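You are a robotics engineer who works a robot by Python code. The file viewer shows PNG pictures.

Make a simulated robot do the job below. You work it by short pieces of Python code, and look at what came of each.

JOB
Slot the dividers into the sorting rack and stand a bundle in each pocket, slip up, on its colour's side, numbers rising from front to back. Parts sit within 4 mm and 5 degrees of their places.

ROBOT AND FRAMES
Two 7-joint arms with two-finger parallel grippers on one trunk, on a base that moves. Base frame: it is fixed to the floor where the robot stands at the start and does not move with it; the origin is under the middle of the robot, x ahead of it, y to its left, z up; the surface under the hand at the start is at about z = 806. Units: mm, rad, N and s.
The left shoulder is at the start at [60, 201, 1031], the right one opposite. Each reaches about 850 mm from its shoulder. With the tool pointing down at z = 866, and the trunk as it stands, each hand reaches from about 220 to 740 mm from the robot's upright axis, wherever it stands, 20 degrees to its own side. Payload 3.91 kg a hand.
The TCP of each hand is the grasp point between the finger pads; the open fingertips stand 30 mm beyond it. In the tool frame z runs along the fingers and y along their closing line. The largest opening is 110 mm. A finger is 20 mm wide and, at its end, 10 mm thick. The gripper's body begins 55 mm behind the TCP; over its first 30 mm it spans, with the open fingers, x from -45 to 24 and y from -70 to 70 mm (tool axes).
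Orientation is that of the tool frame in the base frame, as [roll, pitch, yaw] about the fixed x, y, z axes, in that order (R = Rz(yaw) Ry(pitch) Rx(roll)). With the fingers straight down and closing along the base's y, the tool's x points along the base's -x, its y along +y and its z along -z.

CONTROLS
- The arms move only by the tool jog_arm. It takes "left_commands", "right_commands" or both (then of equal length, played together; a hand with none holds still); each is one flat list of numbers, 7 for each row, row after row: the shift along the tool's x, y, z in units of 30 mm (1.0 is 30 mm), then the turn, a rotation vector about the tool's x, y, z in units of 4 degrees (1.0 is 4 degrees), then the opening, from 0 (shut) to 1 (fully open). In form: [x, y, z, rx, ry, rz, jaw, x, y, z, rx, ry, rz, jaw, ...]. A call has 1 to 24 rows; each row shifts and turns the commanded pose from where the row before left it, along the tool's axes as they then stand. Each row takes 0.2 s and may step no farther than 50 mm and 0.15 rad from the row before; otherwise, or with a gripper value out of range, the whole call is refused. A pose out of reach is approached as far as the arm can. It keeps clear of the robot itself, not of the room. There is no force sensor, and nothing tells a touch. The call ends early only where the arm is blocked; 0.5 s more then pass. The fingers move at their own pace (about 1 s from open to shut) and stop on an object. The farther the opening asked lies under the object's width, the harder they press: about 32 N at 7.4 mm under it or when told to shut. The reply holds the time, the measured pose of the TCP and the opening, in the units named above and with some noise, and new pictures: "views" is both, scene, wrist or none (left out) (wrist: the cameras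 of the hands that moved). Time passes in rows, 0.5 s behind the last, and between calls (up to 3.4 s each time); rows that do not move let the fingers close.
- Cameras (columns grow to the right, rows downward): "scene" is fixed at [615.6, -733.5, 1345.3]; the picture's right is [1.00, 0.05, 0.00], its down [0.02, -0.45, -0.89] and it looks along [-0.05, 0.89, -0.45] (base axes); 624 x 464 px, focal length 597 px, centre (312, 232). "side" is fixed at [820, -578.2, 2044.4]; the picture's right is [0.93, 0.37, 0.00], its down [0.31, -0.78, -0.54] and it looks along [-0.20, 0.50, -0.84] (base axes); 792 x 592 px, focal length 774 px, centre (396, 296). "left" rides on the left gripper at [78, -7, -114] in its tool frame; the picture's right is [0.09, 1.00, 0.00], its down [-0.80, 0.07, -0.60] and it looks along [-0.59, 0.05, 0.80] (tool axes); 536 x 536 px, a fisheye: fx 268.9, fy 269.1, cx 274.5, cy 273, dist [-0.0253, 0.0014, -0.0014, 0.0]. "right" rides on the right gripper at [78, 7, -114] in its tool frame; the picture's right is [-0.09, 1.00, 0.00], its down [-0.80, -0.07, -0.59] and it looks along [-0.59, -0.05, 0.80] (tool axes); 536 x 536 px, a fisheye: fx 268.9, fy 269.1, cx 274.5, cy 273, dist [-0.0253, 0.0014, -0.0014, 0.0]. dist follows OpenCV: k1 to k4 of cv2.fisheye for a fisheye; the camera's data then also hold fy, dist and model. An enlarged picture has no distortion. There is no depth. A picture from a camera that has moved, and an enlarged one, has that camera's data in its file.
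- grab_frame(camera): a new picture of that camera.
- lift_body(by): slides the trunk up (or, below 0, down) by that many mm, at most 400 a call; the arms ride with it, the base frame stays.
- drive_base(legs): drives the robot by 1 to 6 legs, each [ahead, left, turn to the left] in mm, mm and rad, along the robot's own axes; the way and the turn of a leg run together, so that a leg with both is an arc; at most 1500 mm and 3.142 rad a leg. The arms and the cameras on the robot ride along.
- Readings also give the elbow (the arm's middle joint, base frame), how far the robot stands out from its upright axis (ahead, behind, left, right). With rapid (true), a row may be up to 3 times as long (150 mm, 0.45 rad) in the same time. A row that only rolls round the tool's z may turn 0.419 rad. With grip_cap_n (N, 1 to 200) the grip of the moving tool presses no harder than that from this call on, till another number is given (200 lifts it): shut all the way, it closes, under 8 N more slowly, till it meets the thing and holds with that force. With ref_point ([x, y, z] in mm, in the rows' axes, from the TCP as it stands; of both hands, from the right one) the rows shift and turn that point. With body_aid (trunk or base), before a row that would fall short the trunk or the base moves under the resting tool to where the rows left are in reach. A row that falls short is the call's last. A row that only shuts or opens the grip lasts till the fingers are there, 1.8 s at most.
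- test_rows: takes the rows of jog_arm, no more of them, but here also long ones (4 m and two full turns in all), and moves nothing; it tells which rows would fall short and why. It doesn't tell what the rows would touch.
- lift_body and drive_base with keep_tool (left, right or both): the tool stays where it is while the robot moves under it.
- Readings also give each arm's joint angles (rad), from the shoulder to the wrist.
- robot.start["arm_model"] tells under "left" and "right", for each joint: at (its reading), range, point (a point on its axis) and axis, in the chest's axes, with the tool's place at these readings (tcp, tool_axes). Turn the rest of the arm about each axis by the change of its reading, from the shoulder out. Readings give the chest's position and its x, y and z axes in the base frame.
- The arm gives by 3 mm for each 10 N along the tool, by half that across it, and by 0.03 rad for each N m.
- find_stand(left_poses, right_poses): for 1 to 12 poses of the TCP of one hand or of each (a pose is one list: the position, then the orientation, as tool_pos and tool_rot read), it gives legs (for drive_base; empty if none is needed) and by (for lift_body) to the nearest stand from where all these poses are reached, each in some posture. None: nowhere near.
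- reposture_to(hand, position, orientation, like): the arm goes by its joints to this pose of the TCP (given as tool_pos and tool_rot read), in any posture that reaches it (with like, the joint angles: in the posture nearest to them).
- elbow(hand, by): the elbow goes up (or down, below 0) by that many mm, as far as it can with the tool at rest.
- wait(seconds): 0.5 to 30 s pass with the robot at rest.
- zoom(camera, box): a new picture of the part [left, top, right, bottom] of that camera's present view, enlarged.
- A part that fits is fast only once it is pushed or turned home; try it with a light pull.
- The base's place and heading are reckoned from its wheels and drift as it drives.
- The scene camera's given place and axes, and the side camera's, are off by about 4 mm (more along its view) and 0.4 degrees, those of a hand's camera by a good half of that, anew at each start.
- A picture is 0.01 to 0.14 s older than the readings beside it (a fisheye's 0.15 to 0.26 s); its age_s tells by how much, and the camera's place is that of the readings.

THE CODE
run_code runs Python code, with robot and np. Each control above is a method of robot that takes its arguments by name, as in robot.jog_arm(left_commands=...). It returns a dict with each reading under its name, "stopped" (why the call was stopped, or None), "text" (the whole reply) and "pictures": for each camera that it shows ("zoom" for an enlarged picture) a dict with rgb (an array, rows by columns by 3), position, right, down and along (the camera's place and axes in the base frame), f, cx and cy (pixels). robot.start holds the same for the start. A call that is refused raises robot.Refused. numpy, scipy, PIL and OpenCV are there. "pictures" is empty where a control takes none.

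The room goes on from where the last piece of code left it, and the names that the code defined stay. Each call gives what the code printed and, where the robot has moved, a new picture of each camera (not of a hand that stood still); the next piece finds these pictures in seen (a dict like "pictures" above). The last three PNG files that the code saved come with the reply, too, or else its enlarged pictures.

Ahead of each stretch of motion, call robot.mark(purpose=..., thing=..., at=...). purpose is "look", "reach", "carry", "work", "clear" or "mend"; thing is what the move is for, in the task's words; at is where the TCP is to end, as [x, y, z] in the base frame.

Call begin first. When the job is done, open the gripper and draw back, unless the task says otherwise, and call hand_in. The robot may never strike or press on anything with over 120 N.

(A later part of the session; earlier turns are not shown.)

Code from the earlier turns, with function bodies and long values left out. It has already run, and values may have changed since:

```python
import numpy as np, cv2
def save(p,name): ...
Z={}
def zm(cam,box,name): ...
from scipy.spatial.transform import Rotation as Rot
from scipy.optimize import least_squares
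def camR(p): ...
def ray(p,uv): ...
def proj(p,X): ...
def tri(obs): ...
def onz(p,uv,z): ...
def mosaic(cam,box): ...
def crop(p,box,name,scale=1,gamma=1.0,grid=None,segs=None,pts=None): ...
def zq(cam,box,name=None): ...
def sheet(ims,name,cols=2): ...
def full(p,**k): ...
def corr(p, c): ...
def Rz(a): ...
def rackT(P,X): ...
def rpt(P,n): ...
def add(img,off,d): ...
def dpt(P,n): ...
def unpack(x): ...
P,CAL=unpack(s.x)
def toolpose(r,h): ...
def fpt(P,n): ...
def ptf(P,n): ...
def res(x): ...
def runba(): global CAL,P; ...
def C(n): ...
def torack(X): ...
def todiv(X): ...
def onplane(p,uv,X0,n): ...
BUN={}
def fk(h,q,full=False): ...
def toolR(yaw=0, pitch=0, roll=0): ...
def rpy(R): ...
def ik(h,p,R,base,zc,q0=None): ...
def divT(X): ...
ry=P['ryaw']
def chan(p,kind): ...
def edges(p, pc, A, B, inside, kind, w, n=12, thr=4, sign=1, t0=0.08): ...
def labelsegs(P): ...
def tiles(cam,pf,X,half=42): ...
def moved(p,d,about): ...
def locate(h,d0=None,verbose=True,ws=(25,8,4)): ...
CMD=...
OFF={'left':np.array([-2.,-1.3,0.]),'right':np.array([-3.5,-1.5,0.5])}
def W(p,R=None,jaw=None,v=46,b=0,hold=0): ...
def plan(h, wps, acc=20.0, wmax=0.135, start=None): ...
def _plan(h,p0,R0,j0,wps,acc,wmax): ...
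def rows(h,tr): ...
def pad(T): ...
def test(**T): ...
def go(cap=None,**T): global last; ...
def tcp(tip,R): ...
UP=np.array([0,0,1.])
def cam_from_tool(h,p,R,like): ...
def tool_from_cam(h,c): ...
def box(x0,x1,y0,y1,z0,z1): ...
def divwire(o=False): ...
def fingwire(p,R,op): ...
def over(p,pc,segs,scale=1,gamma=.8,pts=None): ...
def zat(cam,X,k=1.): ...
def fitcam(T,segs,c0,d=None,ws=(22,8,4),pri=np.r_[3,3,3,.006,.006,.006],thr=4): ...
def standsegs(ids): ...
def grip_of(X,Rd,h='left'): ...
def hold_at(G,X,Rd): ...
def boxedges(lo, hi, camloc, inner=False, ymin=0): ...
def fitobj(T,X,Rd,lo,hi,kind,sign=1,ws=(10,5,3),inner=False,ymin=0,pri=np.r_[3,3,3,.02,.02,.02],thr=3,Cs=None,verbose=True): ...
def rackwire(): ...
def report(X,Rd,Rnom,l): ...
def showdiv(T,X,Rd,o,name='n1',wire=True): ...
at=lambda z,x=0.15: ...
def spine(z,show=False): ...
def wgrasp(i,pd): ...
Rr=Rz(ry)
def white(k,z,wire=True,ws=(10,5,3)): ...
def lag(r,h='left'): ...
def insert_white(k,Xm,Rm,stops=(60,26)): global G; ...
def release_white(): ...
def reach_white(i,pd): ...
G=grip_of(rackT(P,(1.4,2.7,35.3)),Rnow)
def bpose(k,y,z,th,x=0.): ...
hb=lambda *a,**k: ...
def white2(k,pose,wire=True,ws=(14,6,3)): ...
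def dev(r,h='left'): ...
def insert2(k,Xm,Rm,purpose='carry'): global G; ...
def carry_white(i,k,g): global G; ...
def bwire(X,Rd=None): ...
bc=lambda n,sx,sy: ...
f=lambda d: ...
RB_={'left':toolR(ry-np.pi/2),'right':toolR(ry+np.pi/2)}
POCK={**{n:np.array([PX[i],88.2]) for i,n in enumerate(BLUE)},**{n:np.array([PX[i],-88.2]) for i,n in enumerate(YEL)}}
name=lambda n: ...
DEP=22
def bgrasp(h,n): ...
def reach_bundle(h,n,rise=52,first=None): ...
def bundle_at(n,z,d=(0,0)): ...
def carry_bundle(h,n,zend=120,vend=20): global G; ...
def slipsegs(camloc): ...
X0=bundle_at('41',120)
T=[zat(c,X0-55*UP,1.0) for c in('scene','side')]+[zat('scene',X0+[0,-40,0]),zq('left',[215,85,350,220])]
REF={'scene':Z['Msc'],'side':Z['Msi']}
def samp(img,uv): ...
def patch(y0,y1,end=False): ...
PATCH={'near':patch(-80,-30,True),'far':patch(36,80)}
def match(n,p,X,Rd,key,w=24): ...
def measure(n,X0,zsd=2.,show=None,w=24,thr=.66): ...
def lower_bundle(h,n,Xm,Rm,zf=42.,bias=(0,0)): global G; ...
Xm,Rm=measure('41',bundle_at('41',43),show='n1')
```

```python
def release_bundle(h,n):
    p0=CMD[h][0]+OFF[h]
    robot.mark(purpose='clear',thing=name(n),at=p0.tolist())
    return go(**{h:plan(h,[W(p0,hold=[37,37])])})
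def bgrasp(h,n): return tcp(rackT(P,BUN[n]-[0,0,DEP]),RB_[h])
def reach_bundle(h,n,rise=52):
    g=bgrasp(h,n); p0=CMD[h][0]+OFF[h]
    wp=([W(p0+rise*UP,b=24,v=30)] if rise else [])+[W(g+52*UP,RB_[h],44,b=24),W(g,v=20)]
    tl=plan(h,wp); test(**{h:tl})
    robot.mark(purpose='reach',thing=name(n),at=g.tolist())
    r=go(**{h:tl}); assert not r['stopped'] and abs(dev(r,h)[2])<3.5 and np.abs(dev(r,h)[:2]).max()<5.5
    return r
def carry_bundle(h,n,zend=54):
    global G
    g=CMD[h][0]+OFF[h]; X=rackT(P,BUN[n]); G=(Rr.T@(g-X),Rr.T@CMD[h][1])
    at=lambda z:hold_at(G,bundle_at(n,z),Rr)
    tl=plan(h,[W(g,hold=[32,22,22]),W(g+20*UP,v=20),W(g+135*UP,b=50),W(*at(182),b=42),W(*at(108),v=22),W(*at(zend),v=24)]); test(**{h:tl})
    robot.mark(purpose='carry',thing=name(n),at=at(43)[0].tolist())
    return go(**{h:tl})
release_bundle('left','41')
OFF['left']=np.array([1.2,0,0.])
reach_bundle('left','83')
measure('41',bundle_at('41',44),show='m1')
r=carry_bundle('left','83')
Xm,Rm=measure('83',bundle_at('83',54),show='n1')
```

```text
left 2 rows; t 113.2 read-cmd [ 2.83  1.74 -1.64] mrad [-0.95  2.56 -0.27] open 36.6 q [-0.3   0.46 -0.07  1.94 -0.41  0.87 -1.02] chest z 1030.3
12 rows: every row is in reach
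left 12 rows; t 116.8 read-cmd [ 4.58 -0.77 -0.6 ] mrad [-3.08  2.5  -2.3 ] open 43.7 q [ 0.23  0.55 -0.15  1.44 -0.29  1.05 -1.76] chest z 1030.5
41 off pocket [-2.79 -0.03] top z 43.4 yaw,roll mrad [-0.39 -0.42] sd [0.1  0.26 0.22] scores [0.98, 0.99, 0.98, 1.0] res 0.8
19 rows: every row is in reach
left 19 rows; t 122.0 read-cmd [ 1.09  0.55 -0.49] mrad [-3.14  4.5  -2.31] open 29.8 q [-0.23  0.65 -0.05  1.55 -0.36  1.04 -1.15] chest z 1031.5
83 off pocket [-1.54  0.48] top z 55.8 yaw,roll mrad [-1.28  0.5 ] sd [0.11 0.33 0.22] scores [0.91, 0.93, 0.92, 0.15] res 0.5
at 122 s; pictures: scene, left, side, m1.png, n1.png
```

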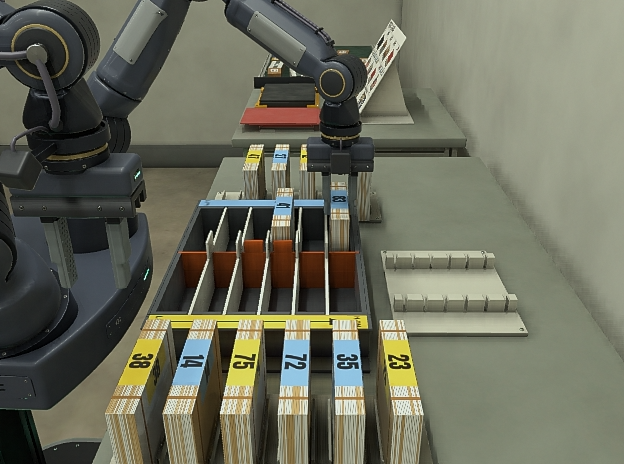

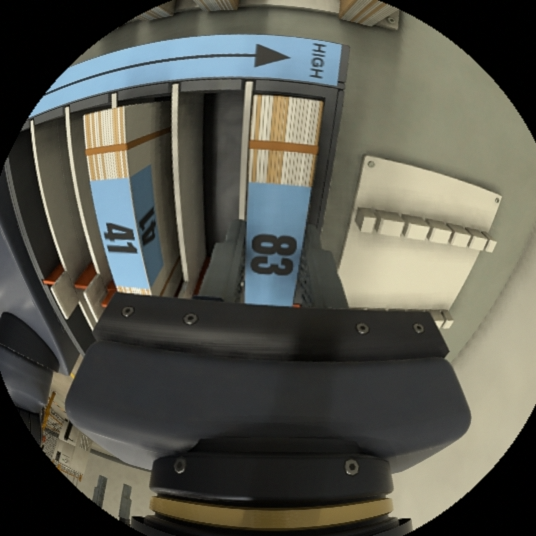

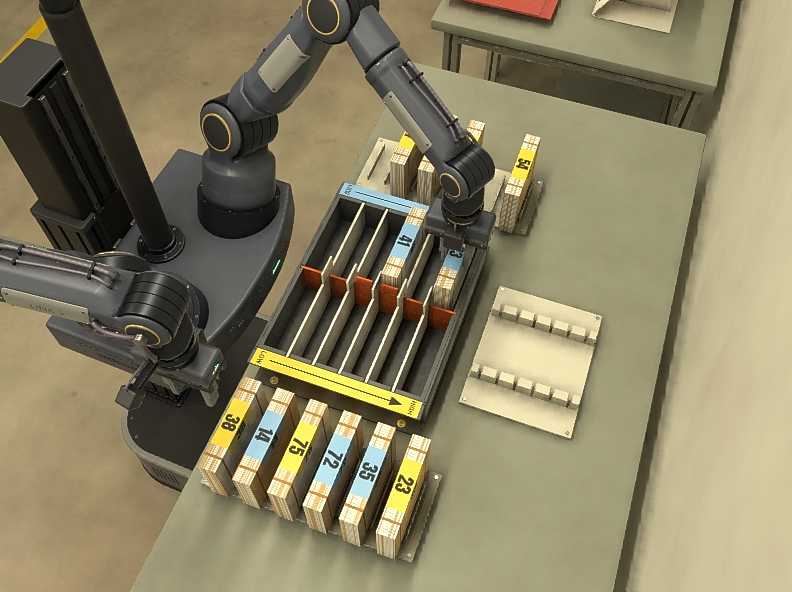

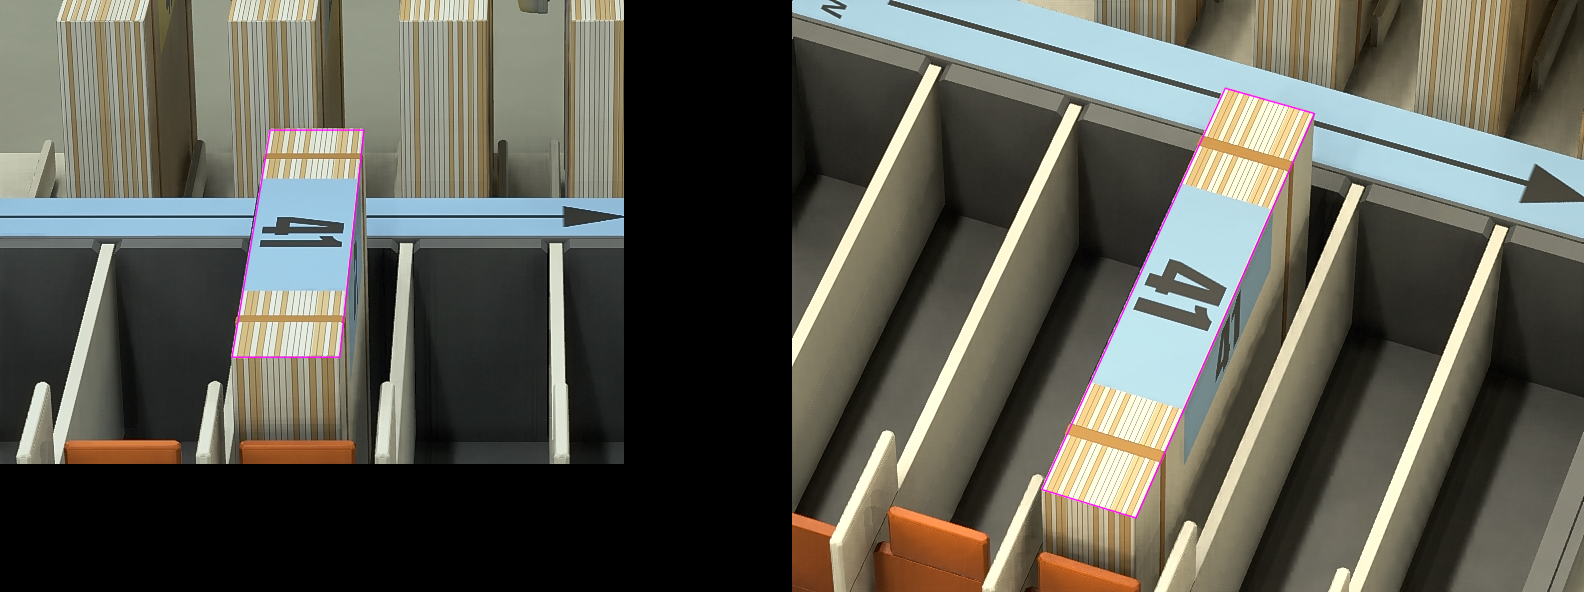

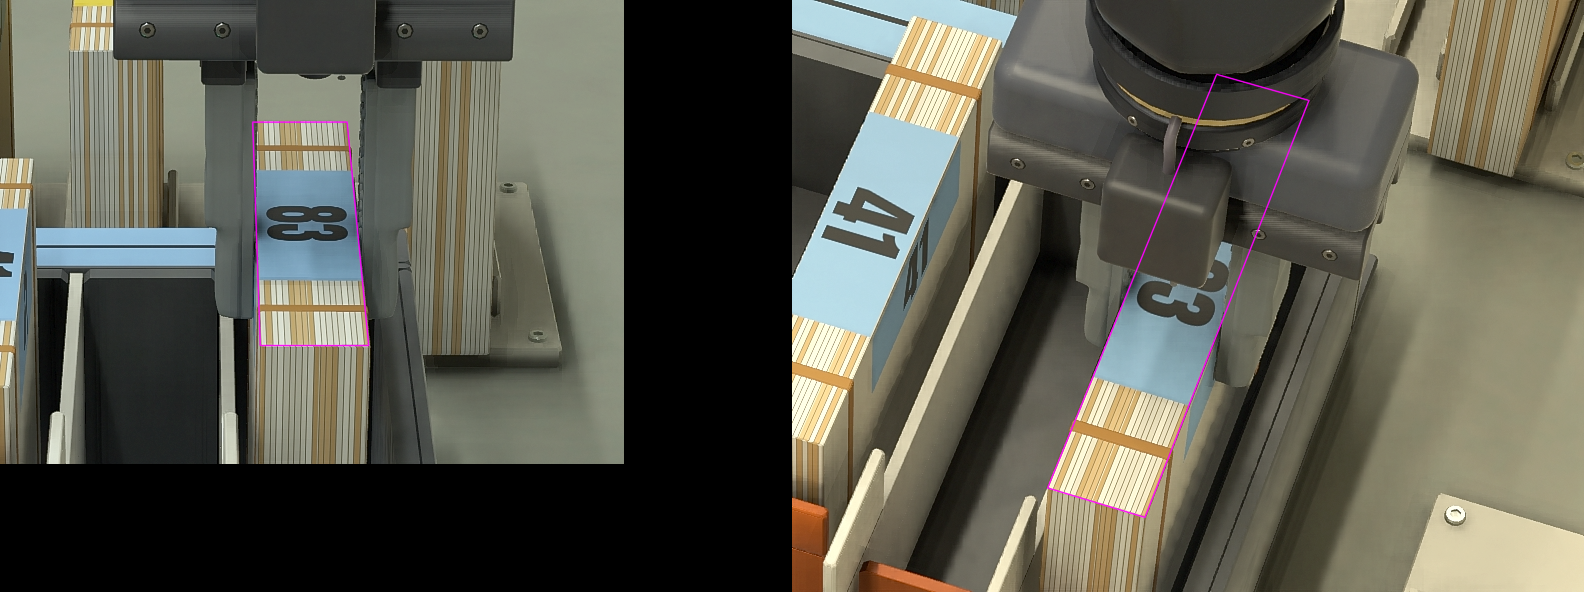

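```python
def tilt(n,X,Rd,zlow=-47):
    # lean about y from the stripes of the near end face, seen by the scene camera
    p=zat('scene',X+Rd@[0,-80,-25]); ref=REF['scene']; pc=C(p); im=cv2.GaussianBlur(p['rgb'],(0,0),.8); out=[]
    for z0 in np.arange(-6,zlow-1,-6.):
        Y=np.array([[x,-80.8,z] for x in np.arange(-12.5,12.6,.25) for z in(z0-2,z0,z0+2)])
        t=samp(ref['_bl'],proj(C(ref),rackT(P,BUN[n])+Y@Rr.T)[None])[0]; t=t-t.mean(0); t/=np.linalg.norm(t)
        dx=np.arange(-1.5,1.51,.02); uv=proj(pc,X+(Y[None]+dx[:,None,None]*np.array([1,0,0]))@Rd.T)
        c=samp(im,uv); c-=c.mean(1,keepdims=True); s_=(c*t).sum((1,2))/np.sqrt((c*c).sum((1,2)))
        if s_.max()>.7: out.append((z0,dx[s_.argmax()]))
    out=np.array(out)
    if len(out)<4: print('  no tilt'); return 0.
    k=np.polyfit(out[:,0],out[:,1],1); print('  lean mrad %.1f'%(k[0]*1e3),'n',len(out),'res %.2f'%np.std(out[:,1]-np.polyval(k,out[:,0]))); return k[0]
t83=tilt('83',Xm,Rm)
X41,R41=measure('41',bundle_at('41',43.4,(-2.8,0))); tilt('41',X41,R41,-24)
```

```text
lean mrad 7.0 n 7 res 0.01
41 off pocket [-2.8 -0. ] top z 43.4 yaw,roll mrad [-0.53  0.31] sd [0.1  0.26 0.22] scores [0.98, 0.99, 0.98, 0.99] res 0.7
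  no tilt
at 122 s; pictures: 319_zoom.png, 320_zoom.png, 321_zoom.png
```

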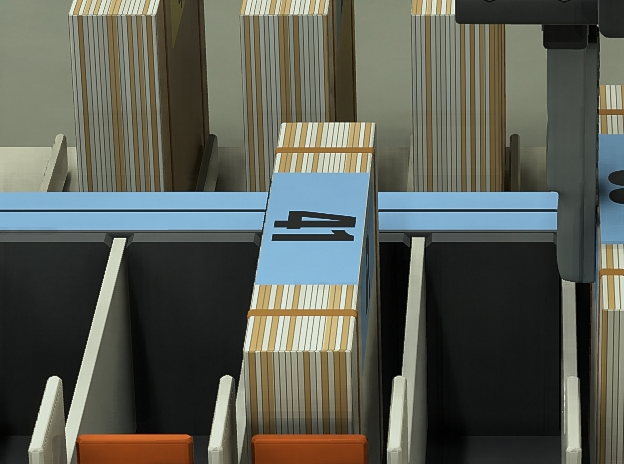

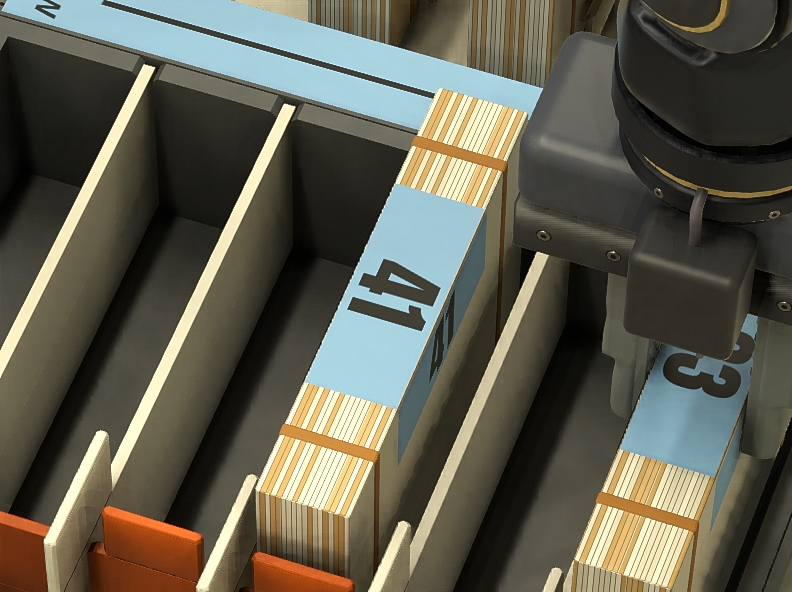

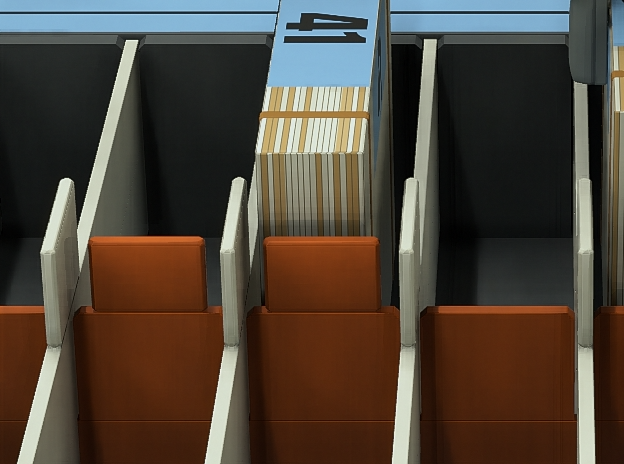

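```python
def set_down(h,n,Xm,Rm,lean,gain=1.):
    global G
    Rl=Rm@Rot.from_rotvec([0,lean,0]).as_matrix()
    G=(Rl.T@(CMD[h][0]+OFF[h]-Xm),Rl.T@CMD[h][1]); d=(1-gain)*(torack(Xm)[:2]-POCK[n])
    at=lambda z:hold_at(G,bundle_at(n,z,d),Rr)
    robot.mark(purpose='carry',thing=name(n),at=at(43.3)[0].tolist())
    r=go(**{h:plan(h,[W(*at(47.5),v=6),W(*at(42.2),v=4)],acc=8)})
    return measure(n,bundle_at(n,43.5))
def look(n,show='n1'):
    m=measure(n,bundle_at(n,54.5),show=show); return m[0],m[1],tilt(n,*m)
m=set_down('left','83',Xm,Rm,t83)
assert np.abs(torack(m[0])[:2]-POCK['83']).max()<2.2 and torack(m[0])[2]<45
release_bundle('left','83')
RB_['left']=Rot.from_rotvec([0,-.006,0]).as_matrix()@toolR(ry-np.pi/2); OFF['left']=np.array([0.8,0,0.])
reach_bundle('left','54')
measure('83',bundle_at('83',43.4),show='m1')
r=carry_bundle('left','54')
L=look('54')
```

```text
left 4 rows; t 123.1 read-cmd [0.78 0.78 2.02] mrad [-2.66  5.35 -2.58] open 29.8 q [-0.25  0.67 -0.08  1.57 -0.35  1.   -1.16] chest z 1031.9
83 off pocket [-0.9   0.54] top z 43.7 yaw,roll mrad [-1.07  0.27] sd [0.11 0.33 0.23] scores [0.93, 0.94, 0.93, 0.12] res 0.4
left 2 rows; t 124.6 read-cmd [ 0.68  2.58 -0.38] mrad [-0.7   6.41 -2.58] open 36.6 q [-0.24  0.67 -0.08  1.57 -0.35  0.99 -1.16] chest z 1031.7
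12 rows: every row is in reach
left 12 rows; t 127.5 read-cmd [ 3.22  3.44 -2.01] mrad [-6.81  0.19 -2.3 ] open 44.0 q [ 0.25  0.7  -0.1   1.18 -0.28  1.17 -1.76] chest z 1031.7
83 off pocket [-0.88  0.64] top z 43.8 yaw,roll mrad [ 0.15 -0.04] sd [0.09 0.25 0.21] scores [0.99, 0.99, 1.0, 0.99] res 0.3
23 rows: every row is in reach
left 23 rows; t 133.1 read-cmd [ 0.21  1.34 -0.39] mrad [-2.94  4.32 -3.3 ] open 29.8 q [-0.55  0.81  0.02  1.49 -0.36  1.06 -0.76] chest z 1030.7
54 off pocket [-1.95 -2.04] top z 55.6 yaw,roll mrad [-0.52  2.46] sd [0.1  0.27 0.21] scores [0.89, 0.91, 0.91, 0.15] res 0.8
  lean mrad 3.0 n 7 res 0.01
at 133 s; pictures: scene, left, side, m1.png, n1.png
```

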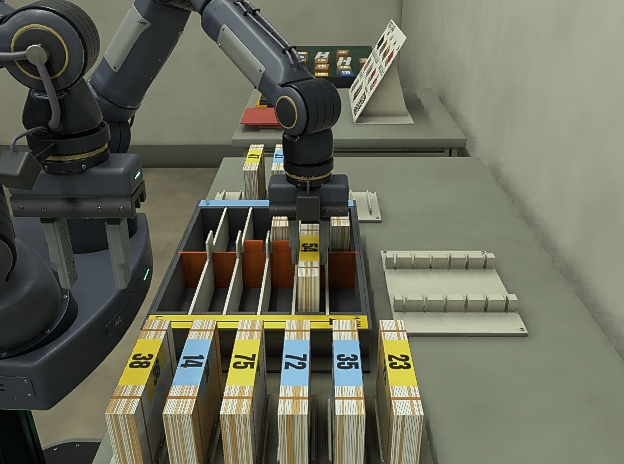

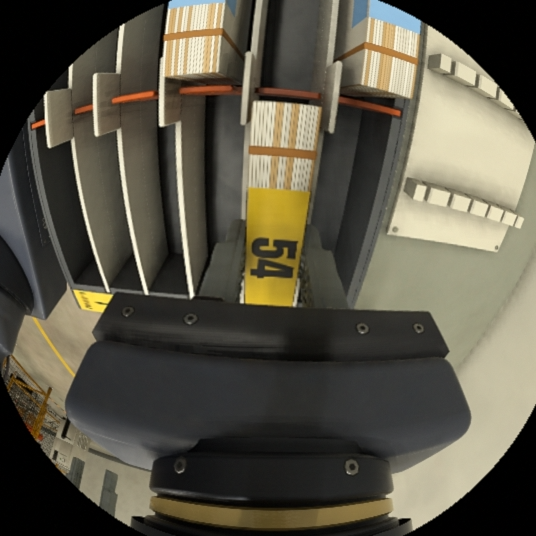

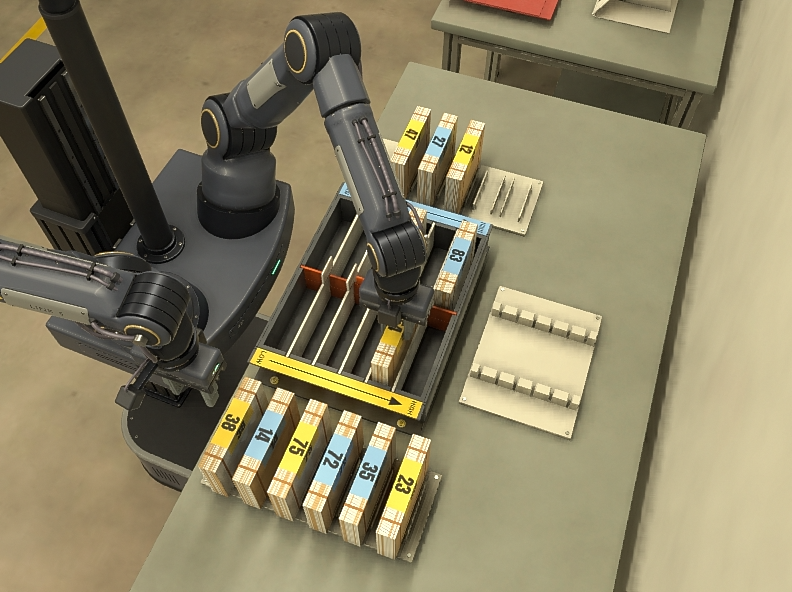

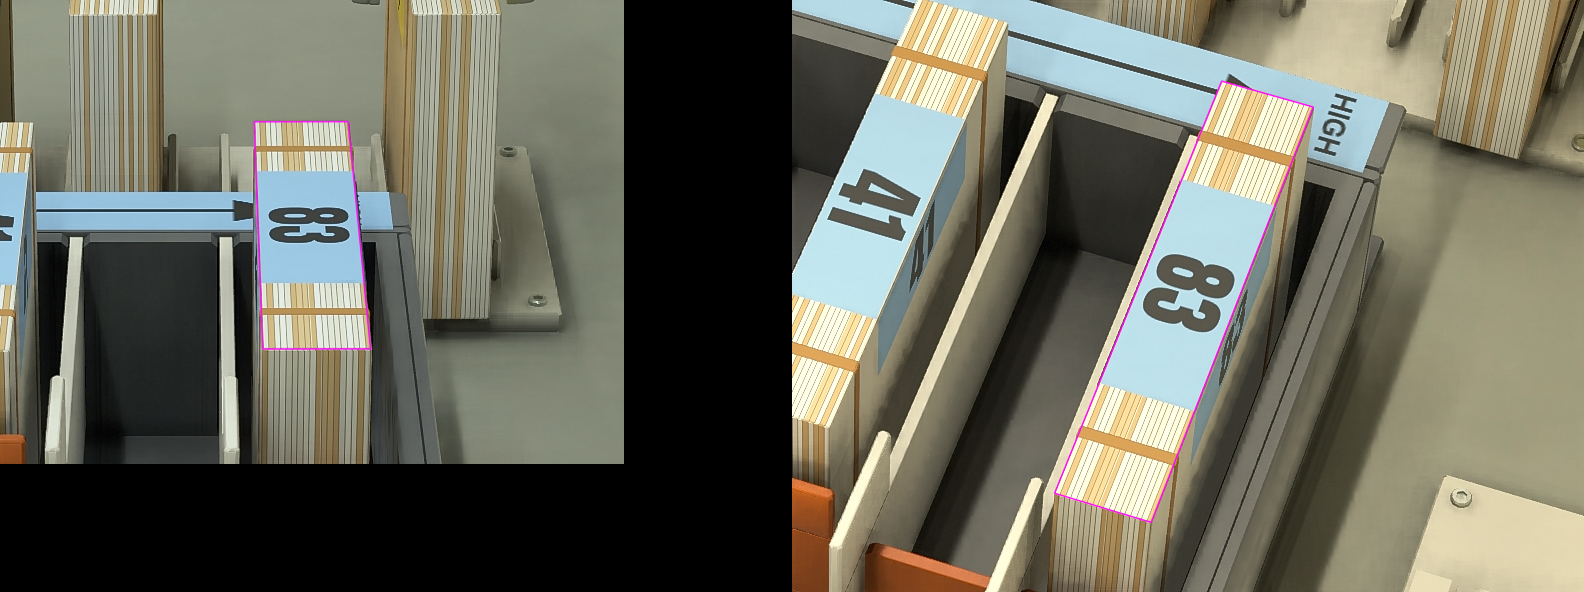

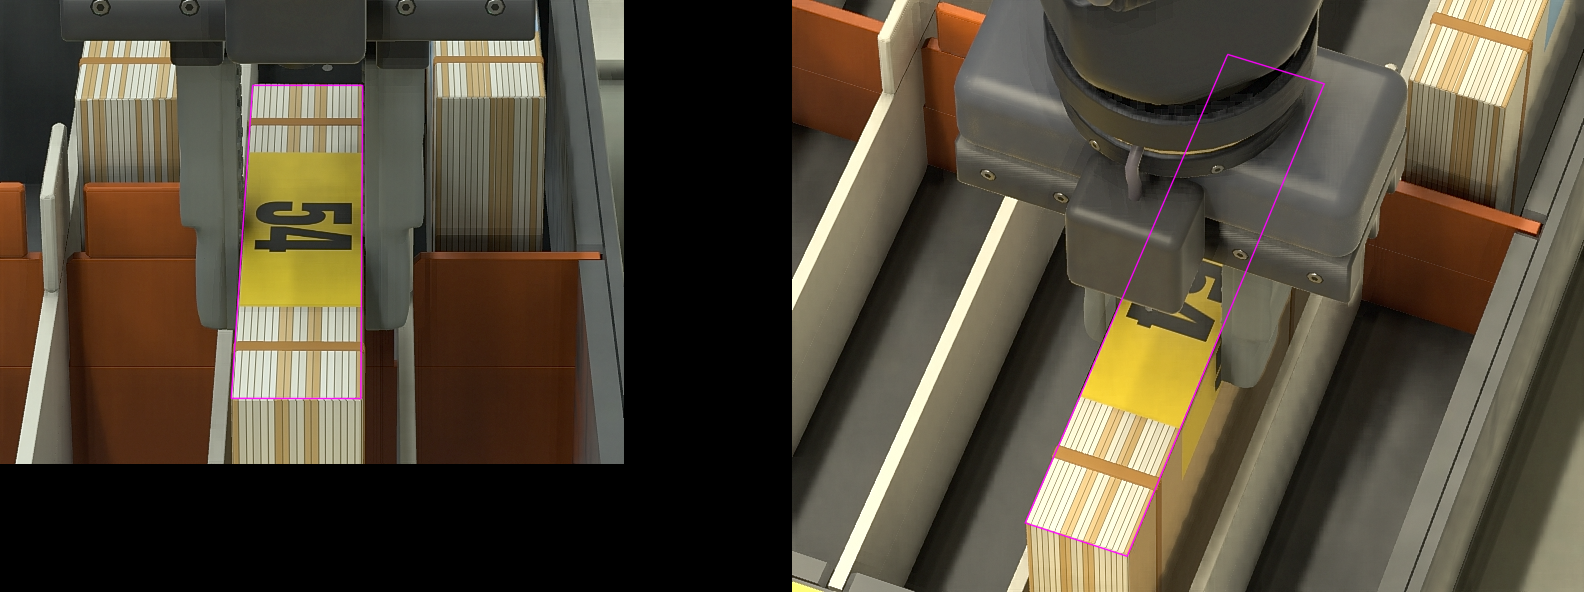

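```python
PB={'left':np.array([1.3,0.6]),'right':np.array([0.,0.])}
def carry_bundle(h,n,zend=54):
    global G
    g=CMD[h][0]+OFF[h]; X=rackT(P,BUN[n]); G=(Rr.T@(g-X),Rr.T@CMD[h][1])
    at=lambda z:hold_at(G,bundle_at(n,z,PB[h]),Rr)
    for acc in(20,24,30):
        tl=plan(h,[W(g,hold=[32,22,22]),W(g+20*UP,v=20),W(g+135*UP,b=50,v=48),W(*at(182),b=42,v=48),W(*at(108),v=22),W(*at(zend),v=24)],acc=acc)
        if len(tl)<=24: break
    test(**{h:tl})
    robot.mark(purpose='carry',thing=name(n),at=at(43)[0].tolist())
    r=go(**{h:tl}); assert not r['stopped']; return r
def cycle(h,n,nxt):
    global L
    m=set_down(h,n,*L)
    assert np.abs(torack(m[0])[:2]-POCK[n]).max()<2.2 and torack(m[0])[2]<45.2
    release_bundle(h,n)
    if nxt:
        reach_bundle(h,nxt); measure(n,bundle_at(n,43.5),show='m1')
        carry_bundle(h,nxt); L=look(nxt)
cycle('left','54','12')
```

```text
left 4 rows; t 134.3 read-cmd [2.95 1.92 2.84] mrad [-2.36  0.31 -4.82] open 29.8 q [-0.54  0.83  0.02  1.5  -0.36  1.03 -0.77] chest z 1030.8
54 off pocket [1.22 0.67] top z 44.0 yaw,roll mrad [-0.45  0.63] sd [0.1  0.27 0.21] scores [0.88, 0.91, 0.9, 0.13] res 0.7
left 2 rows; t 135.3 read-cmd [ 0.95  2.02 -1.06] mrad [-2.42  2.31 -3.82] open 36.4 q [-0.54  0.83  0.02  1.5  -0.36  1.02 -0.76] chest z 1030.6
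16 rows: every row is in reach
left 16 rows; t 139.3 read-cmd [ 3.24  1.1  -2.86] mrad [-1.91  3.35 -2.3 ] open 44.3 q [ 0.23  0.41 -0.19  1.67 -0.3   0.95 -1.78] chest z 1030.7
54 off pocket [1.36 0.67] top z 44.0 yaw,roll mrad [ 0.38 -0.32] sd [0.08 0.21 0.2 ] scores [0.97, 0.98, 0.98, 0.99] res 0.7
23 rows: every row is in reach
left 23 rows; t 145.0 read-cmd [ 2.83  1.75 -1.19] mrad [-2.94  4.32 -5.3 ] open 29.6 q [-0.65  0.56  0.28  2.05 -0.47  0.89 -0.27] chest z 1030.0
12 off pocket [0.29 1.34] top z 56.3 yaw,roll mrad [ 0.11 -0.42] sd [0.61 0.29 0.36] scores [0.84, 0.24, 0.87, 0.29] res 0.7
  lean mrad 1.0 n 7 res 0.01
at 145 s; pictures: scene, left, side, m1.png, n1.png
```

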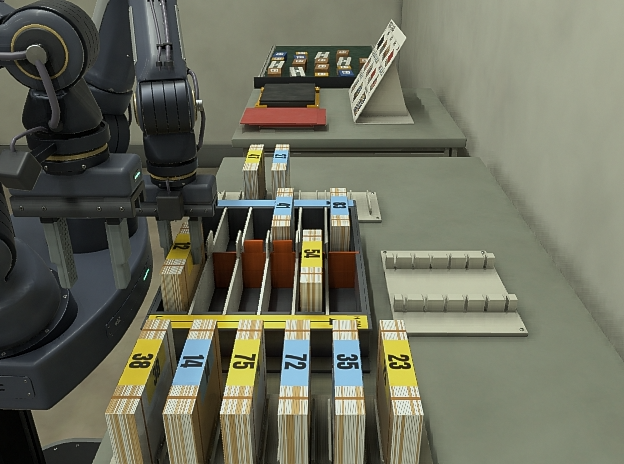

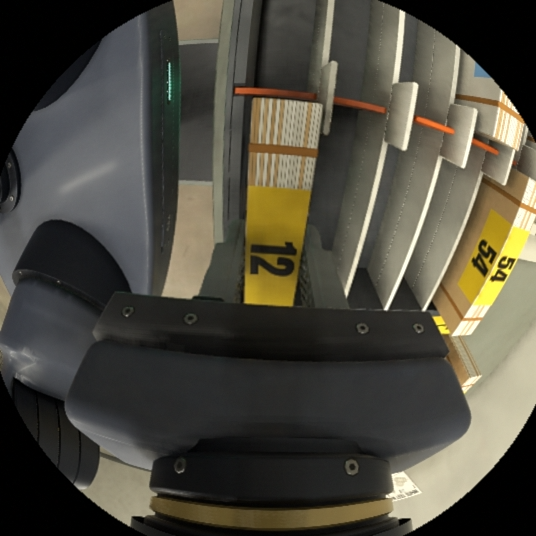

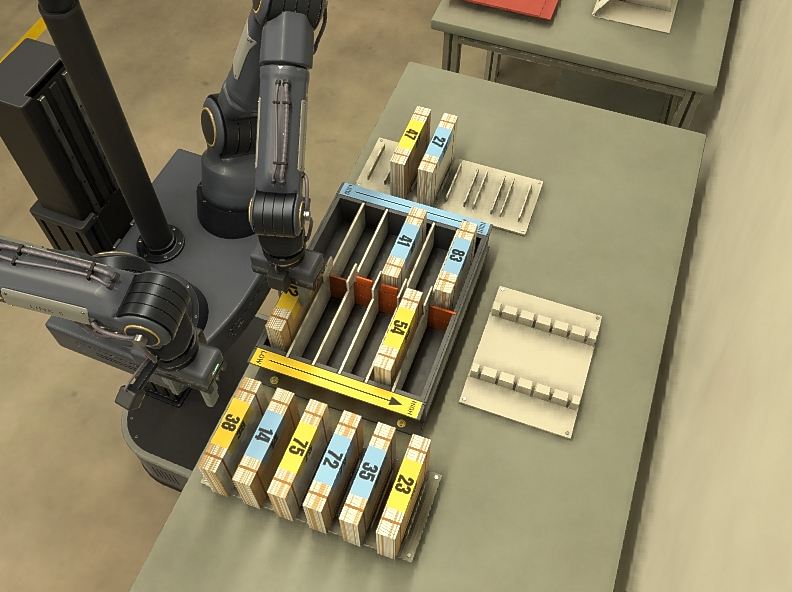

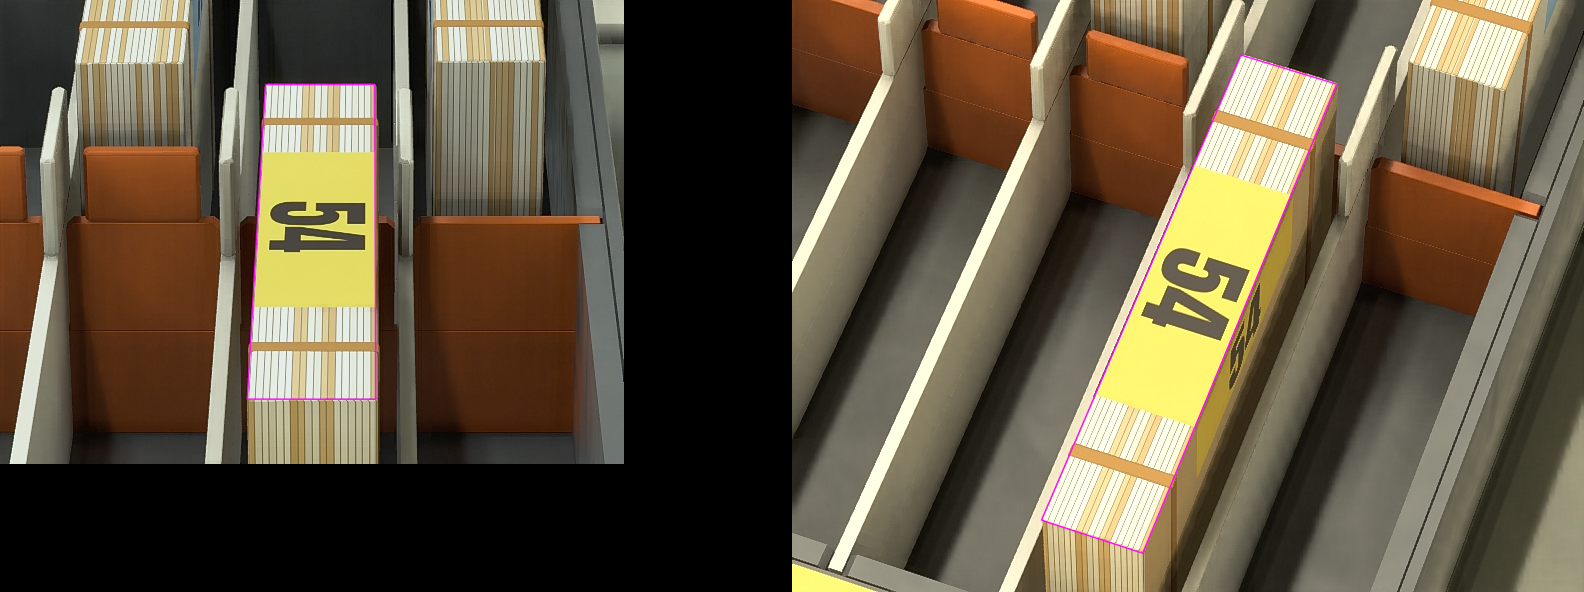

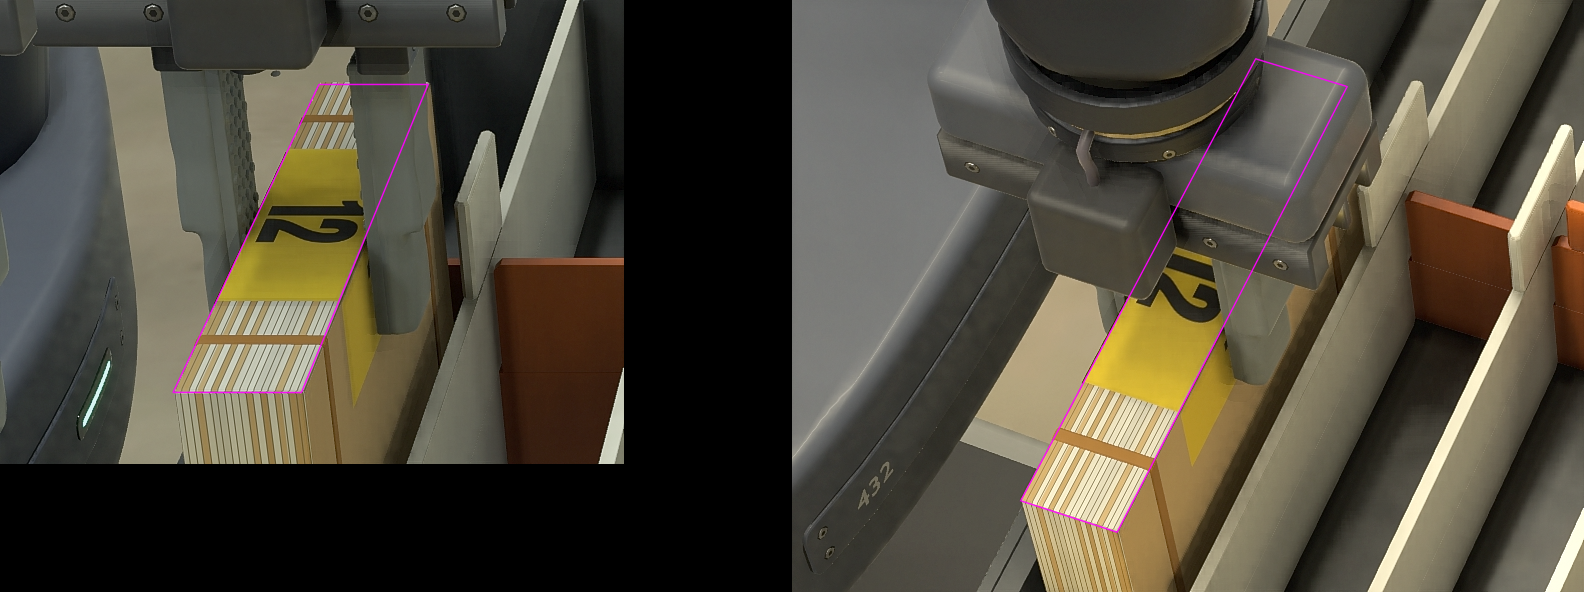

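```python
set_down.__defaults__=(0.8,)
cycle('left','12','47')
```

```text
left 4 rows; t 146.3 read-cmd [1.03 1.73 1.48] mrad [-4.17 -1.77 -3.19] open 29.6 q [-0.67  0.59  0.27  2.06 -0.5   0.85 -0.24] chest z 1030.1
12 off pocket [-0.11 -0.96] top z 43.5 yaw,roll mrad [-0.04 -0.01] sd [0.61 0.29 0.36] scores [0.83, 0.22, 0.86, 0.28] res 0.3
left 2 rows; t 147.2 read-cmd [ 0.63  0.73 -1.52] mrad [-2.17 -1.71 -3.19] open 36.2 q [-0.67  0.59  0.27  2.06 -0.5   0.84 -0.23] chest z 1030.0
16 rows: every row is in reach
left 16 rows; t 151.5 read-cmd [ 2.91  0.71 -2.03] mrad [-2.85  1.32 -2.3 ] open 44.6 q [ 0.23  0.13 -0.29  2.05 -0.36  0.83 -1.83] chest z 1031.4
12 off pocket [ 0.48 -0.79] top z 43.4 yaw,roll mrad [ 1.2 -0.9] sd [0.11 0.22 0.2 ] scores [0.97, 0.98, 0.99, 1.0] res 0.2
23 rows: every row is in reach
left 23 rows; t 157.6 read-cmd [1.31 1.85 0.21] mrad [-1.91  3.35 -2.3 ] open 30.1 q [-0.5   0.74  0.18  1.65 -0.47  1.02 -0.59] chest z 1031.7
47 off pocket [1.2 1.2] top z 55.5 yaw,roll mrad [ 0.45 -0.25] sd [0.6  0.28 0.35] scores [0.81, 0.62, 0.83, 0.21] res 1.9
  lean mrad -2.0 n 7 res 0.01
at 158 s; pictures: scene, left, side, m1.png, n1.png
```

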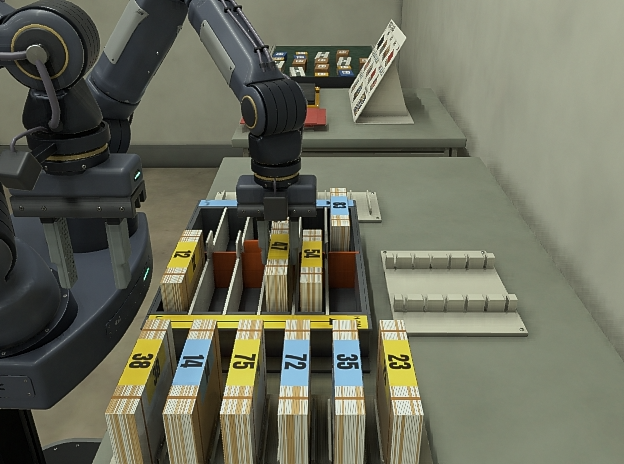

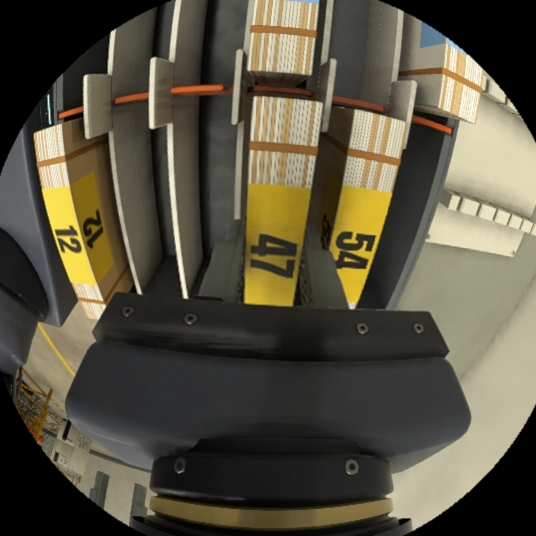

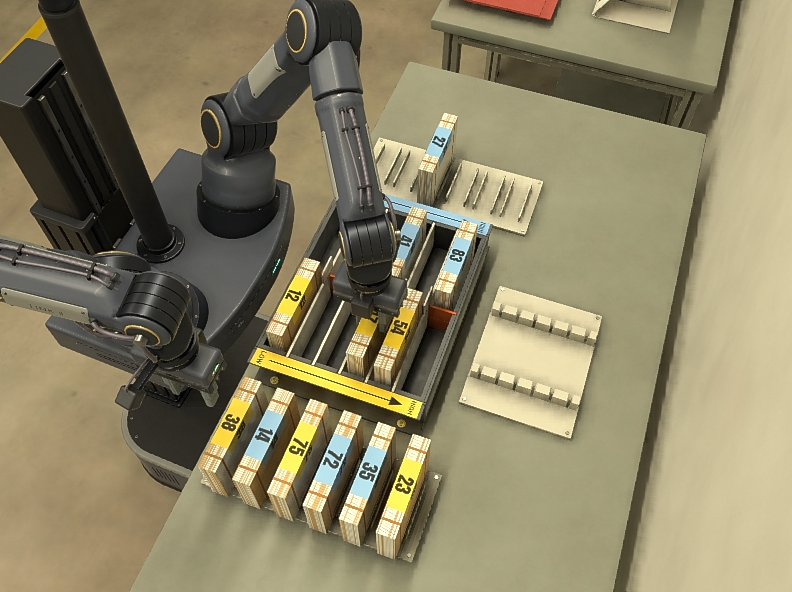

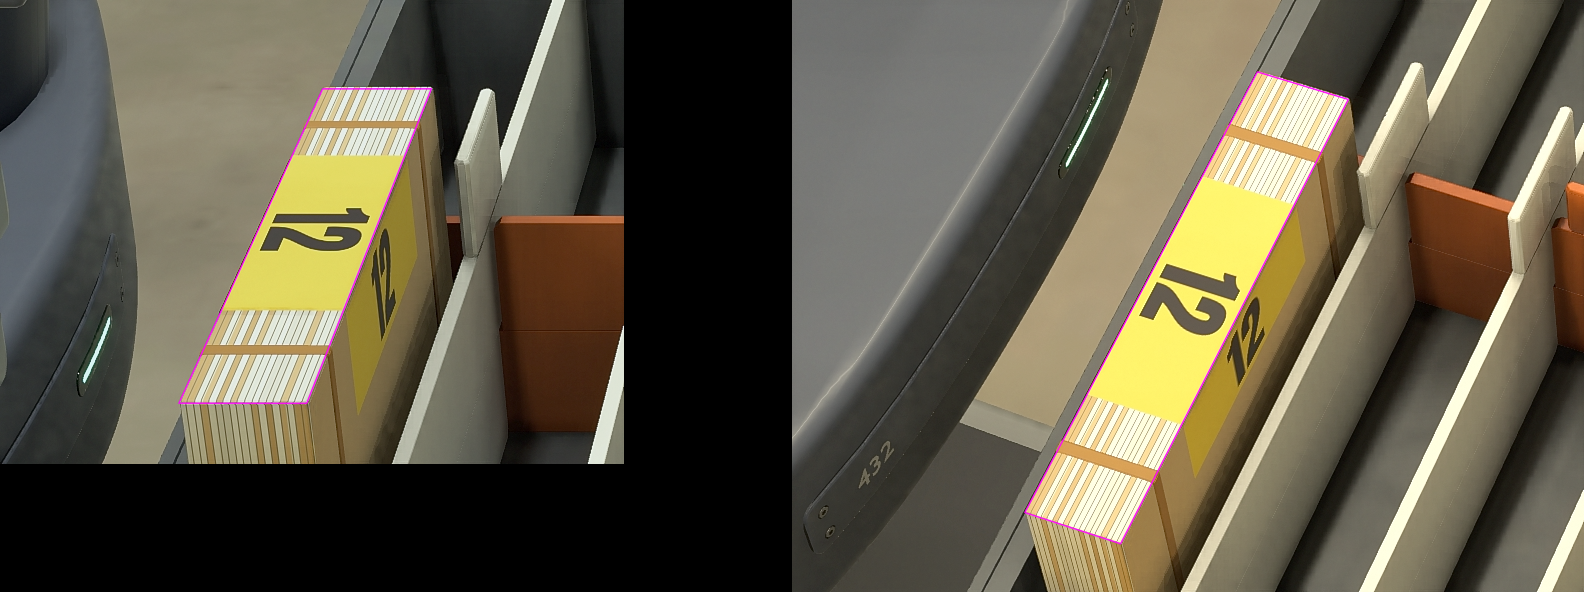

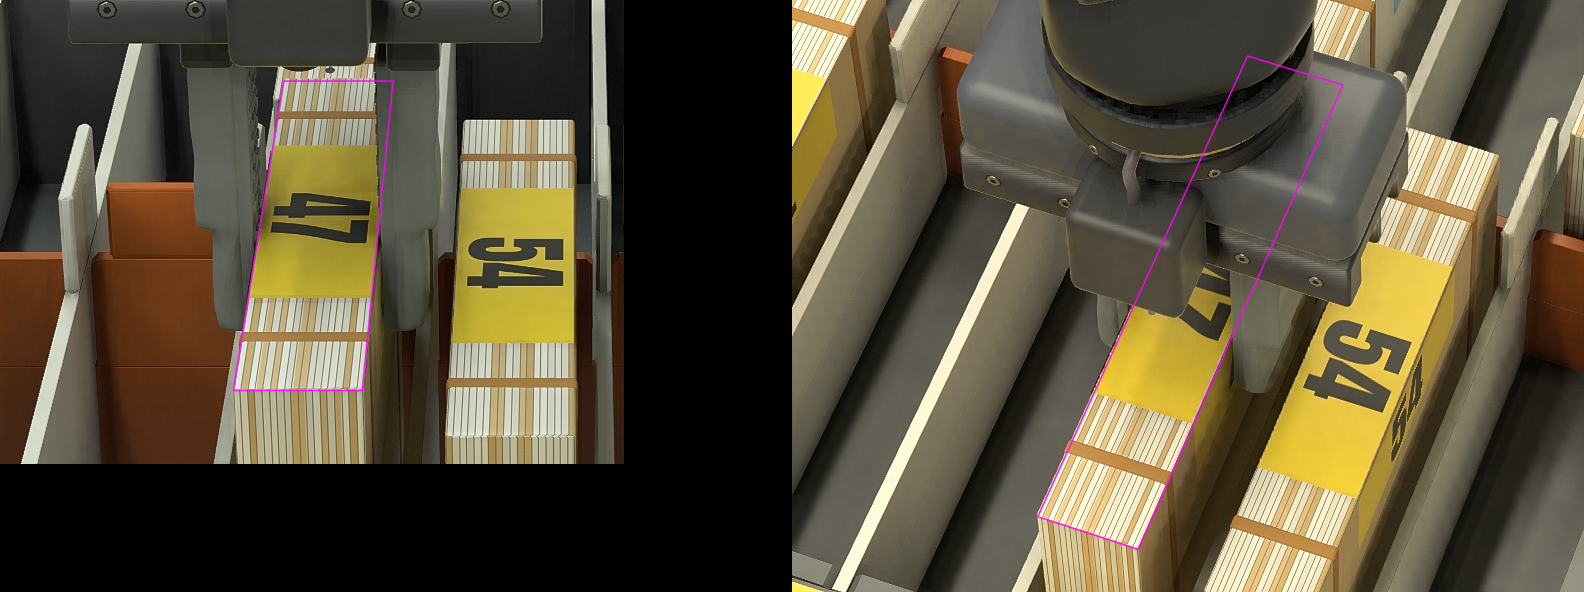

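```python
DEP=20
cycle('left','47','27')
```

```text
left 4 rows; t 158.7 read-cmd [2.03 1.44 0.96] mrad [-2.09  1.32 -1.85] open 30.1 q [-0.5   0.76  0.17  1.66 -0.48  0.99 -0.58] chest z 1031.8
47 off pocket [0.08 0.36] top z 43.3 yaw,roll mrad [0.03 0.04] sd [0.6  0.28 0.36] scores [0.79, 0.62, 0.81, 0.21] res 0.9
left 2 rows; t 159.4 read-cmd [1.93 1.54 0.26] mrad [ 1.9   1.44 -1.85] open 36.9 q [-0.5   0.76  0.17  1.66 -0.48  0.99 -0.58] chest z 1031.7
16 rows: every row is in reach
left 16 rows; t 163.6 read-cmd [ 2.7   2.36 -1.35] mrad [-5.84  1.23 -4.3 ] open 44.7 q [ 0.34  0.26 -0.1   1.87 -0.37  0.9  -1.77] chest z 1030.6
47 off pocket [0.22 0.56] top z 43.4 yaw,roll mrad [-0.3  0.3] sd [0.09 0.21 0.2 ] scores [0.96, 0.98, 0.95, 0.99] res 0.8
19 rows: every row is in reach
left 19 rows; t 168.4 read-cmd [ 2.99  0.57 -3.19] mrad [-4.    6.47 -5.31] open 29.6 q [-0.12  0.26  0.27  2.23 -0.52  0.87 -0.78] chest z 1030.6
27 off pocket [ 2.04 -1.85] top z 53.9 yaw,roll mrad [0.76 0.14] sd [0.61 0.35 0.37] scores [0.89, 0.47, 0.89, 0.12] res 0.4
  lean mrad 0.2 n 7 res 0.01
at 168 s; pictures: scene, left, side, m1.png, n1.png
```

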